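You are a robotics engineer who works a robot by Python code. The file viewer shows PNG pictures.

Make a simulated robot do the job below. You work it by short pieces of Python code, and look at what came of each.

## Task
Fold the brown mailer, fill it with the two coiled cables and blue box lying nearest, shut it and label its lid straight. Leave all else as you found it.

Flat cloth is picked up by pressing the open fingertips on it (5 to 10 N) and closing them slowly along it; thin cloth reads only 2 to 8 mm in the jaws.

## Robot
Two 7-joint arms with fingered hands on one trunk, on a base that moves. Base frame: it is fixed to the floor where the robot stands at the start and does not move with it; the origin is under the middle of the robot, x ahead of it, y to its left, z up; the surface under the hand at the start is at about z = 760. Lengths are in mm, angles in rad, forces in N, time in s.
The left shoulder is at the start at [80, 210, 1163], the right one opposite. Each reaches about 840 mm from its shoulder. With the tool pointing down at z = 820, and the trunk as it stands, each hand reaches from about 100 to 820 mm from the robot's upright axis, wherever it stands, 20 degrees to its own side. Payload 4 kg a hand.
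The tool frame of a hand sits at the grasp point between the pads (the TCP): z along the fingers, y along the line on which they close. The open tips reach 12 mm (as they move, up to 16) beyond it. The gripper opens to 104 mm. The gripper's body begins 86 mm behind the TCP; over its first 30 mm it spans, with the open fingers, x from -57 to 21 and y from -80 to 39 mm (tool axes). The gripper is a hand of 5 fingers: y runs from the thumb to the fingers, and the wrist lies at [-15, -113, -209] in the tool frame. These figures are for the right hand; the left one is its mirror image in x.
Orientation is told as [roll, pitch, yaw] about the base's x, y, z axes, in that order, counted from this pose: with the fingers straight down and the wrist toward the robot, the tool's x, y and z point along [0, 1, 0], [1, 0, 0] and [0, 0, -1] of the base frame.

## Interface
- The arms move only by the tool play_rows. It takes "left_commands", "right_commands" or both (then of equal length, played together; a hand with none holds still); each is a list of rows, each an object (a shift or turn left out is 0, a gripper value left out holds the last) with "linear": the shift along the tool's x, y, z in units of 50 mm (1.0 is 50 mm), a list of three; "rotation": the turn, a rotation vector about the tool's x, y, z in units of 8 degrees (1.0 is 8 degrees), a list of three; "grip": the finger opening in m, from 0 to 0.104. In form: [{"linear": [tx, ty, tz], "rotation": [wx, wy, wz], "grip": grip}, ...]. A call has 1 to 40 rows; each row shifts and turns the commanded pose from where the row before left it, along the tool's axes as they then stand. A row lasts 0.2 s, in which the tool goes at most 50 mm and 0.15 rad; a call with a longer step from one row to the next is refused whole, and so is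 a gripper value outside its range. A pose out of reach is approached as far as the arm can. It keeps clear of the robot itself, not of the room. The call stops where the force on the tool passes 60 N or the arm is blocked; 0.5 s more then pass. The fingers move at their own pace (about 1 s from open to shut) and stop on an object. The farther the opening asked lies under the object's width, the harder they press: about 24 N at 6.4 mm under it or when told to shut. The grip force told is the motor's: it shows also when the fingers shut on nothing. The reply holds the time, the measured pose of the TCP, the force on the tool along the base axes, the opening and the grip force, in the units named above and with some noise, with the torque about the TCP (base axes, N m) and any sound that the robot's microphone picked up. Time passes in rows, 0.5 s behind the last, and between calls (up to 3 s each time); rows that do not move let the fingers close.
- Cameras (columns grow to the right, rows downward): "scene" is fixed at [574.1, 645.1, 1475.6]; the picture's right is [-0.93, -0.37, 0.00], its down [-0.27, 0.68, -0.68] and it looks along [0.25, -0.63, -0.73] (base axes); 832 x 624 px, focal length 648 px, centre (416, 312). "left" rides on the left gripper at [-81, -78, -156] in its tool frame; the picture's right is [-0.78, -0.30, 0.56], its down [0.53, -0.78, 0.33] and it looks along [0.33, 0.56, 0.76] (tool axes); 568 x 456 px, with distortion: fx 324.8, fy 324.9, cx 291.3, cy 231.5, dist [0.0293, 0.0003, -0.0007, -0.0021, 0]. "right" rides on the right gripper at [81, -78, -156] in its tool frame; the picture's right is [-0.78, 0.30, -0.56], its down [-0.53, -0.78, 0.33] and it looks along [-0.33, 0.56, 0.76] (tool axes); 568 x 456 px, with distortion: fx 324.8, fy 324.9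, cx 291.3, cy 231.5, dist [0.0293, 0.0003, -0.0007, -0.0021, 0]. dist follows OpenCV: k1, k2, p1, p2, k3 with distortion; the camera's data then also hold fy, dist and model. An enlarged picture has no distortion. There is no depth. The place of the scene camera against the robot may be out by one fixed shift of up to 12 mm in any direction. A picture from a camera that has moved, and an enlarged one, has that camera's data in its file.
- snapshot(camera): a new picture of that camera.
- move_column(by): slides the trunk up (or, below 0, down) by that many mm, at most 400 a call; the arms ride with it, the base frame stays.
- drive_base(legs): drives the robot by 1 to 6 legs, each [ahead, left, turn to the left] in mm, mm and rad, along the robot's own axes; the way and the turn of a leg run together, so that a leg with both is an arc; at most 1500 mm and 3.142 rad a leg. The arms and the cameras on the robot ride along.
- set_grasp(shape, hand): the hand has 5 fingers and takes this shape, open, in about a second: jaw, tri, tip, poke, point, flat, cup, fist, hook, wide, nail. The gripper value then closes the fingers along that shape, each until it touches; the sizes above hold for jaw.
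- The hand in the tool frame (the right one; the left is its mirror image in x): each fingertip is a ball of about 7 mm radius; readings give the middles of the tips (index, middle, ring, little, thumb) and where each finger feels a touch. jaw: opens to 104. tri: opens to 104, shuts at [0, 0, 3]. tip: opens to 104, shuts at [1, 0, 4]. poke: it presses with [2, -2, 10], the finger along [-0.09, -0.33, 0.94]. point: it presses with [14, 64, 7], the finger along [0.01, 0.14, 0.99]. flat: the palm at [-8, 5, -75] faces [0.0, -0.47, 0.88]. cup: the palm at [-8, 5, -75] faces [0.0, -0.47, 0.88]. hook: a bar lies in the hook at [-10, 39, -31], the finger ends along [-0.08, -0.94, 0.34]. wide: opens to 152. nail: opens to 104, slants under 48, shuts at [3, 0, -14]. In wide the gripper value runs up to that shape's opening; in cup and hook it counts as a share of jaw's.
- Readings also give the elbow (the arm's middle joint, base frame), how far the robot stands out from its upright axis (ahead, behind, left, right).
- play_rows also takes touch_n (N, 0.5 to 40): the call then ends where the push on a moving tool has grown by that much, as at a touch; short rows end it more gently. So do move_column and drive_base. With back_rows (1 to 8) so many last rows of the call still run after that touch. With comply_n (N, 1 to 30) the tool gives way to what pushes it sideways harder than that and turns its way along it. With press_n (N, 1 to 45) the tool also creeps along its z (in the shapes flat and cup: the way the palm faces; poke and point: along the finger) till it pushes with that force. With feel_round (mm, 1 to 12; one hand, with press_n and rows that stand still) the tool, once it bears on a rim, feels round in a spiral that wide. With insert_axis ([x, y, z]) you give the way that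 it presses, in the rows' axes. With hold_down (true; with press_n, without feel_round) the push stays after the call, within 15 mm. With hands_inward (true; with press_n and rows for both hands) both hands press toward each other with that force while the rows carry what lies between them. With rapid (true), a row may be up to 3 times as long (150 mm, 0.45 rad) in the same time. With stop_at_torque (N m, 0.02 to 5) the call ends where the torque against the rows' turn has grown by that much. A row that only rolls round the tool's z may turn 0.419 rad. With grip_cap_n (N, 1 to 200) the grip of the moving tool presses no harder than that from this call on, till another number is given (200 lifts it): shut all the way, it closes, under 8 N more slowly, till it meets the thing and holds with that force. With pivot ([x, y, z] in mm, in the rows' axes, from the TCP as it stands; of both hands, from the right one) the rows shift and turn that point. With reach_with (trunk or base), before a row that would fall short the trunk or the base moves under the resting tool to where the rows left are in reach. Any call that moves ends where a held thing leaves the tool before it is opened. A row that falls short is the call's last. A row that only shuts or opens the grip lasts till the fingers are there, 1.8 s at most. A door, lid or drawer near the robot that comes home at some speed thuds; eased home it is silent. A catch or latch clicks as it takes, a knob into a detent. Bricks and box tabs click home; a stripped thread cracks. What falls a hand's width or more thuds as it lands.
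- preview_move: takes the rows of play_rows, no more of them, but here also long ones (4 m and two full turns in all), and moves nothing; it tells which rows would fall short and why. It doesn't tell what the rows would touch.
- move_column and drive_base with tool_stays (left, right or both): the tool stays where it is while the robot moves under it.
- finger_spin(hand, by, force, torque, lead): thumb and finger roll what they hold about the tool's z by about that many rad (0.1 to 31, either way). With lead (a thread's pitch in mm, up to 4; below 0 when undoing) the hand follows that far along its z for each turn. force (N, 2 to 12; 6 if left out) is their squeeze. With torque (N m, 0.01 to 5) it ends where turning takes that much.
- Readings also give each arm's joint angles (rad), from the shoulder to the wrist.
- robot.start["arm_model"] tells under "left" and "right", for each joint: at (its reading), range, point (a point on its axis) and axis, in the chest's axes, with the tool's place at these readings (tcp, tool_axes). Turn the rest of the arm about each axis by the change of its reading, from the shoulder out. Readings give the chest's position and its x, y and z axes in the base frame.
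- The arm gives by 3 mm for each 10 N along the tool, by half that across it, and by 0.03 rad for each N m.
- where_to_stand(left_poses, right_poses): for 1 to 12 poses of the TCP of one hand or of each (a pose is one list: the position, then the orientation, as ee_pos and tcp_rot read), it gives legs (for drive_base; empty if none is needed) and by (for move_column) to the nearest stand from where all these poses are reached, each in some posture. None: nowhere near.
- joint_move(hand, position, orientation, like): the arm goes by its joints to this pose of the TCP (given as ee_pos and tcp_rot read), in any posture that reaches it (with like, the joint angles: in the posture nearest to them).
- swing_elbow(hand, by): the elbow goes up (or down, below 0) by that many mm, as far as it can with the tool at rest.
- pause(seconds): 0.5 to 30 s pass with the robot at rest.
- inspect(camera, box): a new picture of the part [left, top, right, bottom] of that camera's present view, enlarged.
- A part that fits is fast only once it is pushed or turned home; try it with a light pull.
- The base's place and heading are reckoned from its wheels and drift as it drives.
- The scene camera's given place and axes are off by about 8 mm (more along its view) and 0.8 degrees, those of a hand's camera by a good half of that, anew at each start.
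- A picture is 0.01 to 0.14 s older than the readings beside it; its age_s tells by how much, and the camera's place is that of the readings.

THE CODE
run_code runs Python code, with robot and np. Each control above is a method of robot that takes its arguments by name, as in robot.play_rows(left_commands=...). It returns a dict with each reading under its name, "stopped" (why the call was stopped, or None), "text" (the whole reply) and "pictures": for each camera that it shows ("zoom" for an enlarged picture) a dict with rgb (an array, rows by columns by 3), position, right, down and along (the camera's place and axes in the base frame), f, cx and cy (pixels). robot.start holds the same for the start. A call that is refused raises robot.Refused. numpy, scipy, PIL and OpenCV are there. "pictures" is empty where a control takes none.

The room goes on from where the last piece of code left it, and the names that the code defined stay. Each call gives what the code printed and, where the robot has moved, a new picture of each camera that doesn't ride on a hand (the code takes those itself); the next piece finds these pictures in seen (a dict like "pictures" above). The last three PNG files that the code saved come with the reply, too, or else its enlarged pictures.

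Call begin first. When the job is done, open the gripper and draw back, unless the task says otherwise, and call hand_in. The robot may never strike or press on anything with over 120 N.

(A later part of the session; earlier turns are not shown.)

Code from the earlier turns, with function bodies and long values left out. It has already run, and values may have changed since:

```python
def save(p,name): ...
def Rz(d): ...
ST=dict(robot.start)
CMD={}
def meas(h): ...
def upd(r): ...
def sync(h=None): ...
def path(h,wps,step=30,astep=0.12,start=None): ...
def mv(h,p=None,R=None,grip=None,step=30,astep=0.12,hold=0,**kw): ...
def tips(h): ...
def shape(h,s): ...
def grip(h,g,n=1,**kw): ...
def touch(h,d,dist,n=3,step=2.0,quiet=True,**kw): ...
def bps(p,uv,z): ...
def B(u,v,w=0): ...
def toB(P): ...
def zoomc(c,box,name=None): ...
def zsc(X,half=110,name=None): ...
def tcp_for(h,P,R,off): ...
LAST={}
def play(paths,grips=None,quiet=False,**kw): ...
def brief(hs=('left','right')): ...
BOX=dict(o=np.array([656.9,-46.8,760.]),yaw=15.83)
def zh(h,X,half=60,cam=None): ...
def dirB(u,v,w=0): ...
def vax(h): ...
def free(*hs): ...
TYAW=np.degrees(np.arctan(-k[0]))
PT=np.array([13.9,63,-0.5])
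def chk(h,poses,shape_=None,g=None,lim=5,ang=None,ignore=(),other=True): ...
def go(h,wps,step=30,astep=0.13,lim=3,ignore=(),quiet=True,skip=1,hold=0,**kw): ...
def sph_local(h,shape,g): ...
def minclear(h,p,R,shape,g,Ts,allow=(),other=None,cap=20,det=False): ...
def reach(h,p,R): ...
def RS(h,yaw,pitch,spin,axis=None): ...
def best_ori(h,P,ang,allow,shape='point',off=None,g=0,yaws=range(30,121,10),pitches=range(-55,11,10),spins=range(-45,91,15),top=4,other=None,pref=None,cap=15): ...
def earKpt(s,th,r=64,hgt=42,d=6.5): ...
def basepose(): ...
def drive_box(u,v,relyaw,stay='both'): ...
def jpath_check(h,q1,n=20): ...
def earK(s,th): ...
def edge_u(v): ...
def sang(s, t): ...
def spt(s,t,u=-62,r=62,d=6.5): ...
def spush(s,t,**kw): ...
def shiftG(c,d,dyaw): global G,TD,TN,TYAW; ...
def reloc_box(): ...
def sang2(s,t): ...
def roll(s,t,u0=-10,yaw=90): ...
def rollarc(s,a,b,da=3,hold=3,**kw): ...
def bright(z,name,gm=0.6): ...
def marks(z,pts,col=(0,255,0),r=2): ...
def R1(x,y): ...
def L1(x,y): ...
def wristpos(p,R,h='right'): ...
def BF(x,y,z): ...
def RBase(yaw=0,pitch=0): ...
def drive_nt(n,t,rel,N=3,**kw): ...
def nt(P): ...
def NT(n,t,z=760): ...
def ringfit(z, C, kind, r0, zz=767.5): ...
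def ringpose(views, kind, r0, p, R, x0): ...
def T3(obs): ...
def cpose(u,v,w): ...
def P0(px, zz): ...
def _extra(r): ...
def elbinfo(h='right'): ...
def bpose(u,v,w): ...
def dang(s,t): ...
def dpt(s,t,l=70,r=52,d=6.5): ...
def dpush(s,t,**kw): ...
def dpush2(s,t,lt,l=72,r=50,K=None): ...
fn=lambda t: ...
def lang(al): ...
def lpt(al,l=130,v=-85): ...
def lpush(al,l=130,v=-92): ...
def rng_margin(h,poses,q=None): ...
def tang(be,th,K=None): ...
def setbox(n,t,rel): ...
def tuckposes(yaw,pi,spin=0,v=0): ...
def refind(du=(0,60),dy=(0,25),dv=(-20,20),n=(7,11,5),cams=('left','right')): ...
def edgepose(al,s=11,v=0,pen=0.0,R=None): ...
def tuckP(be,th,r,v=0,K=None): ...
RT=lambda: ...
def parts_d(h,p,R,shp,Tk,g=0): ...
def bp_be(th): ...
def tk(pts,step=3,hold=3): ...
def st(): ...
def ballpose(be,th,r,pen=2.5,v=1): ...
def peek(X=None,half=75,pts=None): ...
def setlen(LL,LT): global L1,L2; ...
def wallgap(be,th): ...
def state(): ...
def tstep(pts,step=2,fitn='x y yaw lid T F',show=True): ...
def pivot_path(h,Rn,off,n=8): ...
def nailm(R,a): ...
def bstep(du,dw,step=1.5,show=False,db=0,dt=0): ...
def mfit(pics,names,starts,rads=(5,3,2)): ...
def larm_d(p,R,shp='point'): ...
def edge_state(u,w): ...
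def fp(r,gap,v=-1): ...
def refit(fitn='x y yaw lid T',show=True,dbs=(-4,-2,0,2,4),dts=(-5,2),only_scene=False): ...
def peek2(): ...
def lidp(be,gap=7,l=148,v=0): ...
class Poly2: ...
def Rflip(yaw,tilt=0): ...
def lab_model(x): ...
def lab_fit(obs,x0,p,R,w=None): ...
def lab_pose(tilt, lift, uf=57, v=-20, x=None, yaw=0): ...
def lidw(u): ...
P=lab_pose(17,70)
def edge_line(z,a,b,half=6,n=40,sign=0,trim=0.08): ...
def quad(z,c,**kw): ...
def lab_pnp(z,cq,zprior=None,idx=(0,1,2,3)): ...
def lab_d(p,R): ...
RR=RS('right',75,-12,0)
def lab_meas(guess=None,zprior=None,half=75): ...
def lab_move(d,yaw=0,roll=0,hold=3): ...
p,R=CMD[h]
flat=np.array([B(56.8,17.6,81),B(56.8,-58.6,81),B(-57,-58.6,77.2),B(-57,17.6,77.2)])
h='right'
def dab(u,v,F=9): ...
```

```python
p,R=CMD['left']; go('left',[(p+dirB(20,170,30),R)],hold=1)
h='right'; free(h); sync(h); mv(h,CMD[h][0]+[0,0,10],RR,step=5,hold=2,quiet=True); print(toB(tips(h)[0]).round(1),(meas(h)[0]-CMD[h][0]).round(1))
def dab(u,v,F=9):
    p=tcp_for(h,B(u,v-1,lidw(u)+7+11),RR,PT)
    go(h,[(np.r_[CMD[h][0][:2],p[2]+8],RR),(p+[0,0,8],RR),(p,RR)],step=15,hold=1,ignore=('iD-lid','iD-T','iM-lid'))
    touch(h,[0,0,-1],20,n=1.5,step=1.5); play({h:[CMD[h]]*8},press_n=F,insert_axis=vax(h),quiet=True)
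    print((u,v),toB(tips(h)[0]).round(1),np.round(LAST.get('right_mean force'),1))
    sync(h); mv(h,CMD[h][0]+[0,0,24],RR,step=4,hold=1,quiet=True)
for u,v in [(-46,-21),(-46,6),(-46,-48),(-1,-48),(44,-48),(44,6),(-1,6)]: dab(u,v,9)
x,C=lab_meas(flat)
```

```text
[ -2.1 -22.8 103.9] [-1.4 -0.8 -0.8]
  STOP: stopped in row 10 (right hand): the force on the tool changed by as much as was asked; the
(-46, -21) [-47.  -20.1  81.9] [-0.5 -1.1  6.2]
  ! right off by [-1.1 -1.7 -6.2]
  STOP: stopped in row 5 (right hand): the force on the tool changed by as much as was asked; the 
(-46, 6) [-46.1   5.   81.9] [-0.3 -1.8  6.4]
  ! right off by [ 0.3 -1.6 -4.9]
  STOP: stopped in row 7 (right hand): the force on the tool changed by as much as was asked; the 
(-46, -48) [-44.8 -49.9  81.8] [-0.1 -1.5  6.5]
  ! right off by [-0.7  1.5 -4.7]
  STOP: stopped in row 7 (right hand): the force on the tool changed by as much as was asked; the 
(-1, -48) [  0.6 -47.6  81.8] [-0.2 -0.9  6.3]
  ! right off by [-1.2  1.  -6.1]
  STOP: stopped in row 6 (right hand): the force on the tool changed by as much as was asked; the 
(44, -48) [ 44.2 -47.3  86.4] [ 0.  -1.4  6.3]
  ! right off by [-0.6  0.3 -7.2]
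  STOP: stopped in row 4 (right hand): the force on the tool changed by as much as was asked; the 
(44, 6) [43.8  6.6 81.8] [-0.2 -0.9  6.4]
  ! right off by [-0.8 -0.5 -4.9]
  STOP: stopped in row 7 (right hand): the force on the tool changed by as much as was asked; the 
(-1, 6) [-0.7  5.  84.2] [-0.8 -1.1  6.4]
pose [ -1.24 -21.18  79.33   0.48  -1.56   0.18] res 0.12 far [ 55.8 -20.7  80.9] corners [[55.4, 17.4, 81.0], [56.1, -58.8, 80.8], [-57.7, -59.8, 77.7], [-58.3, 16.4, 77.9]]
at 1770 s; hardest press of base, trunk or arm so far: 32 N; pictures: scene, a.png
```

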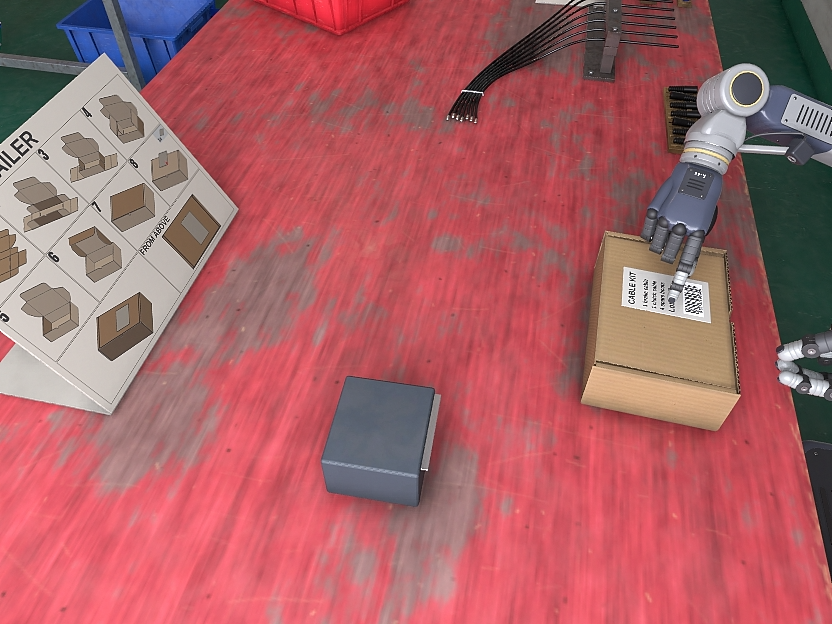

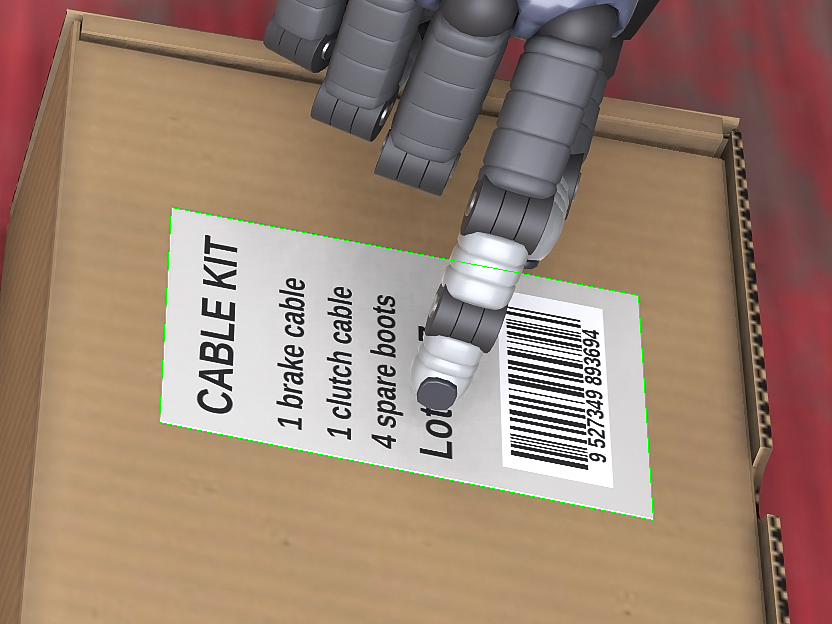

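```python
h='right'; free(h); sync(h)
p=tcp_for(h,B(-3,-22,lidw(0)+18),RR,PT)
go(h,[(p+[0,0,6],RR),(p,RR)],step=15,hold=1,ignore=('iD-lid','iD-T','iM-lid'))
touch(h,[0,0,-1],20,n=1.5,step=1.5); play({h:[CMD[h]]*16},press_n=14,insert_axis=vax(h))
play({h:[CMD[h]]*14},press_n=4,insert_axis=vax(h))
for i in range(3):
    mv(h,CMD[h][0]+dirB(2.2,0,0),step=1.1,hold=3,quiet=True); print(toB(tips(h)[0]).round(1),(np.array(LAST['right_mean force'])@Rz(BOX['yaw'])).round(1))
mv(h,CMD[h][0]+[0,0,30],RR,step=4,hold=1,quiet=True); free(h); sync(h)
go(h,[(tcp_for(h,B(0,-150,190),RR,PT),RR)],hold=1)
x,C=lab_meas(flat)
z=zsc(B(0,-20,95),half=75); print(toB(bps(z,np.array([(70,10),(739,117)],float),841.5)).round(1))
```

```text
STOP: stopped in row 11 (right hand): the force on the tool changed by as much as was asked; the
R box [ -5.2 -83.   67.9] Fbox [-0.7 -2.3 12.2] g 0.0 0.2 err [0. 0. 0.] touch i elb z 917.2
R box [ -4.9 -84.6  71. ] Fbox [0.1 1.8 5.9] g 96.4 0.0 err [0. 0. 0.] touch i elb z 917.4
[ -2.  -23.2  83.8] [-1.3 -0.5  3.2]
[  1.1 -21.1  84.1] [-1.8 -0.9  2.7]
[  2.2 -21.2  83.9] [-2.1 -0.2  3.5]
pose [ -1.21 -21.17  79.35   0.48  -1.55   0.17] res 0.1 far [ 55.8 -20.7  80.9] corners [[55.4, 17.4, 81.0], [56.1, -58.8, 80.8], [-57.7, -59.7, 77.7], [-58.3, 16.5, 77.9]]
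[[  85.7 -127.9   81.5]
 [ -84.2 -129.7   81.5]]
at 1789 s; hardest press of base, trunk or arm so far: 32 N; pictures: scene, a.png
```

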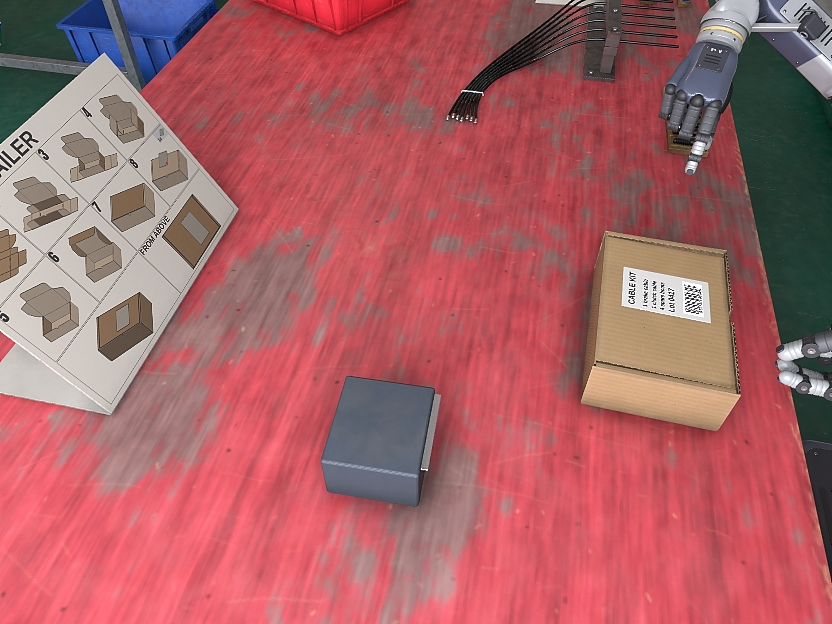

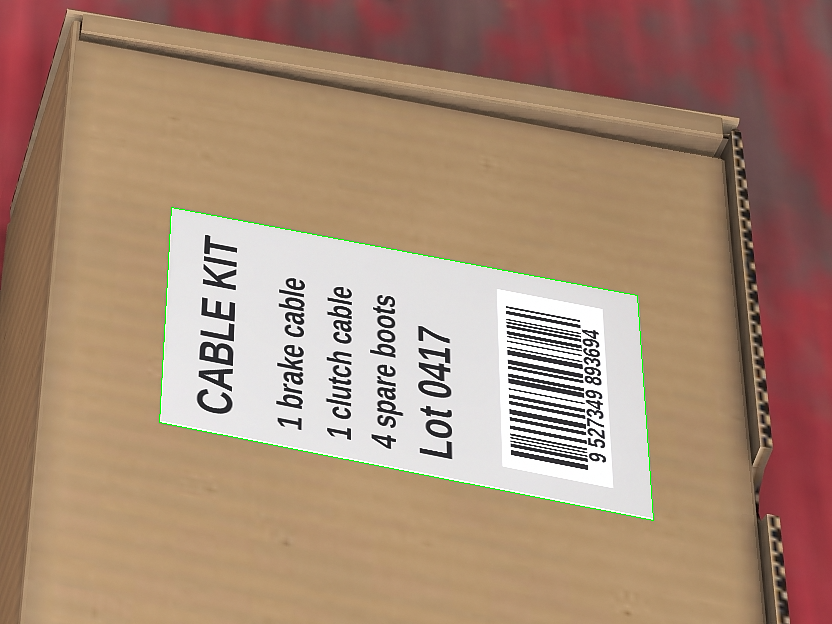

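```python
p,R=CMD['right']; go('right',[(p+dirB(-50,-40,60),R)],hold=1)
p,R=CMD['left']; go('left',[(p+dirB(0,50,40),R)],hold=1)
for h in ('left','right'):
    print(h,chk(h,[CMD[h]],shape_='jaw',g=104,lim=50))
    shape(h,'jaw'); sync(h); grip(h,104,n=2,grip_cap_n=200,quiet=True)
r=drive_nt(-445,nt(basepose()[0])[1],basepose()[1]-TYAW); elbinfo('left'); elbinfo('right')
upd(robot.pause(seconds=20)); brief()
now=robot.snapshot(camera='scene')['pictures']['scene']['rgb']; st0=robot.start['pictures']['scene']['rgb']
save(np.hstack([st0,now]),'a.png')
z=zsc(B(0,0,60),half=125); save(z,'b.png')
zr=zh('right',B(0,0,50),half=130); bright(zr,'c.png')
```

```text
left {}
right {}
None [-449. -135.] -1.1 [573.0, 270.0, 555.0, 437.0]
  left q [1.126, 1.545, -1.485, 2.119, 1.103, -1.384, -2.187] elbow [-246.  352.] 1161 chest 1170 reach 261
  right q [0.518, 0.902, -0.166, 1.396, 1.168, -2.023, -1.004] elbow [-179. -463.] 968 chest 1170 reach 437
L box [-142.1  224.3  244.8] Fbox [-0.3 -0.7  0. ] g 95.9 0.0 err [0.9 0.1 0.6] touch - elb z 1160.9
R box [-113.3 -256.3  236.8] Fbox [ 0.1  0.4 -0.6] g 99.3 0.1 err [ 1.  -0.2  1.2] touch - elb z 967.9
at 1819 s; hardest press of base, trunk or arm so far: 32 N; pictures: scene, a.png, b.png, c.png
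```

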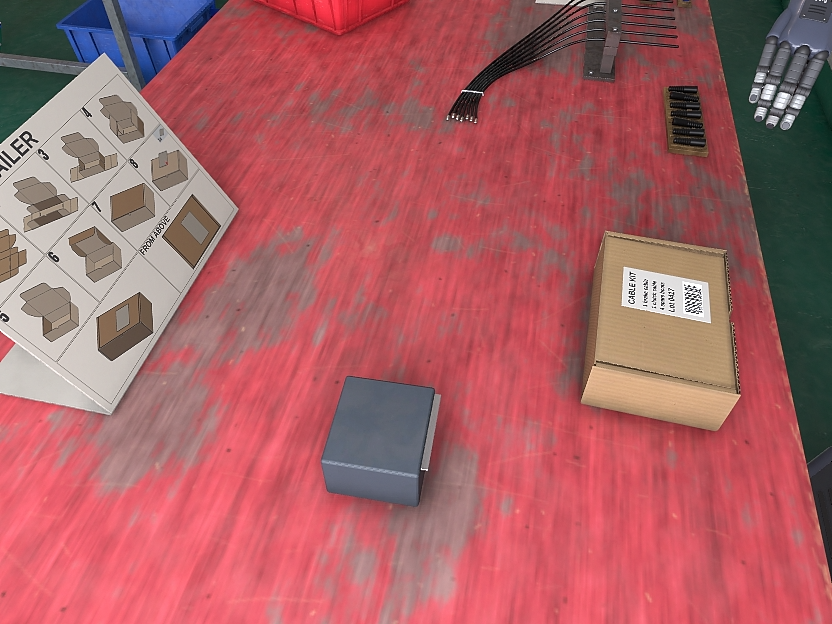

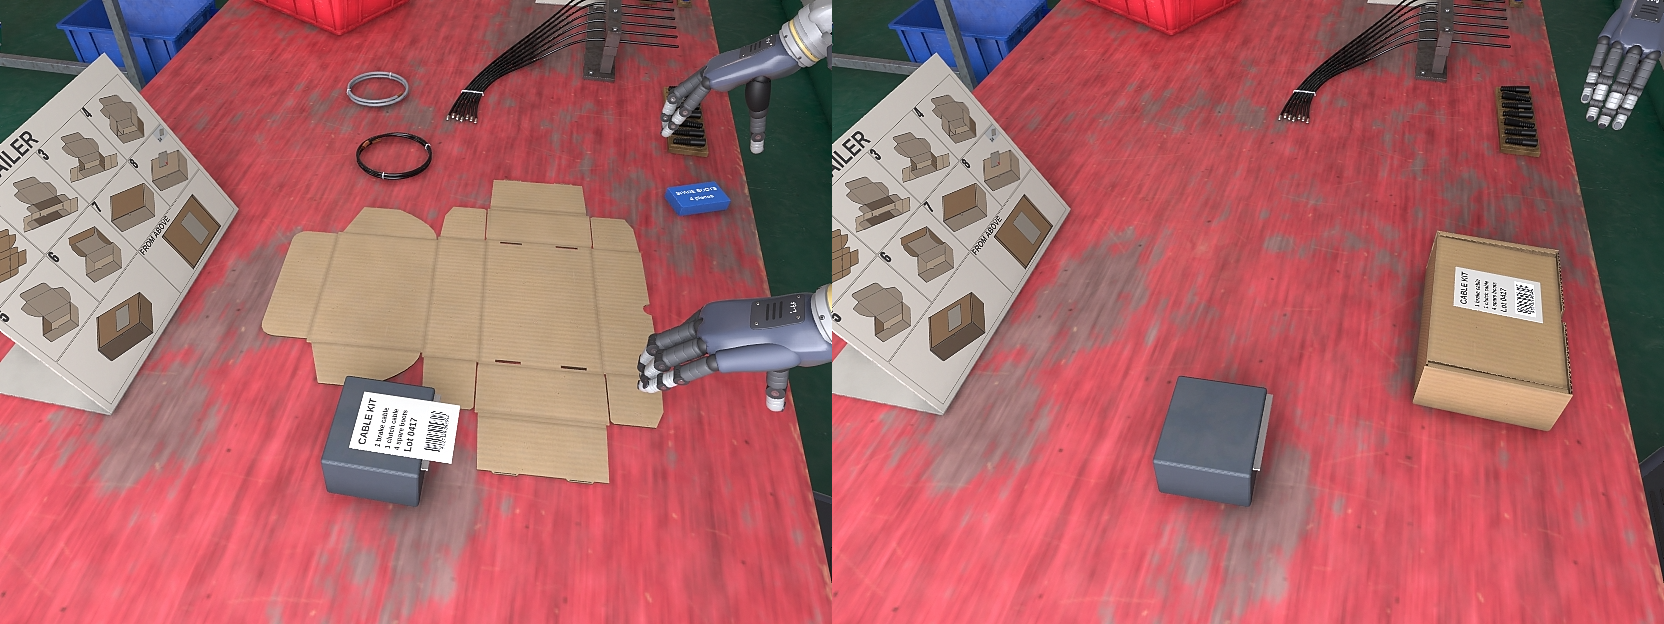

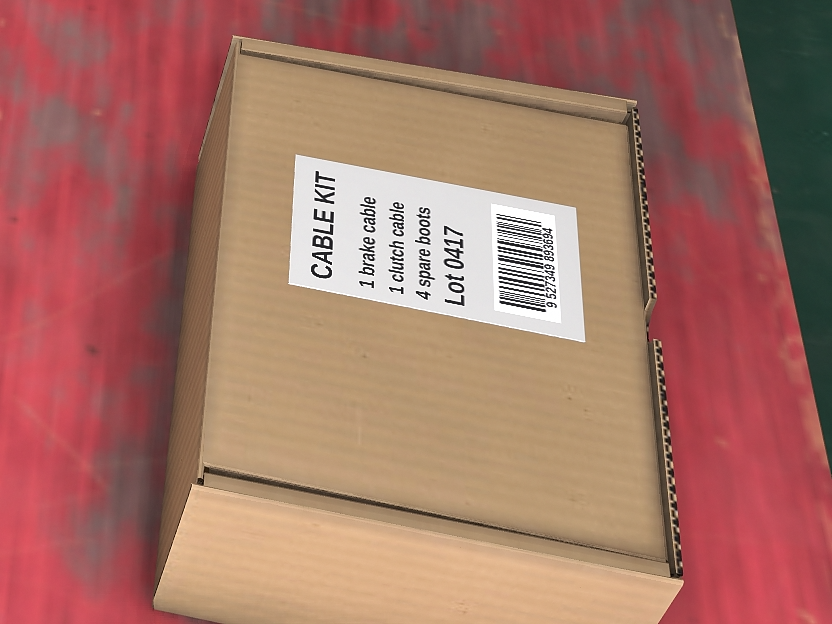

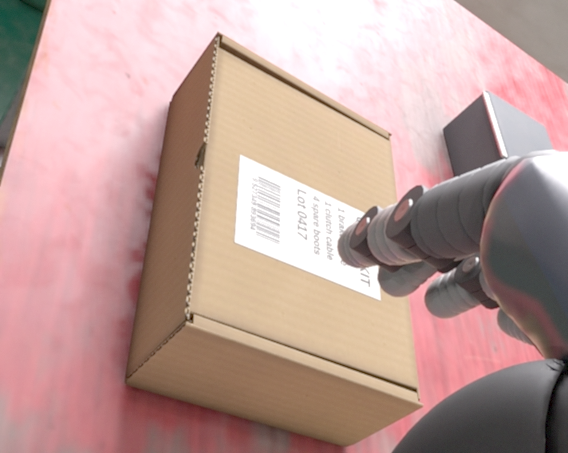

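```python
z=zoomc('scene',[630,70,750,165]); save(z,'a.png')
print(ST['left_grip_width'],ST['right_grip_width'],ST['left_shape'],ST['right_shape'])
```

```text
95.9 99.3 jaw jaw
at 1821 s; hardest press of base, trunk or arm so far: 32 N; pictures: a.png
```

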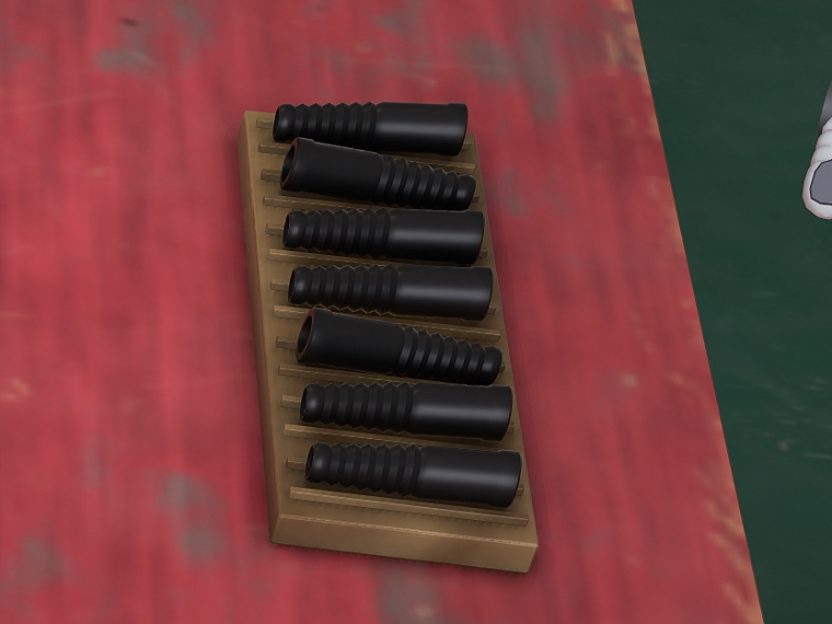

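Request:
hand_in()

```text
Handed in.
```

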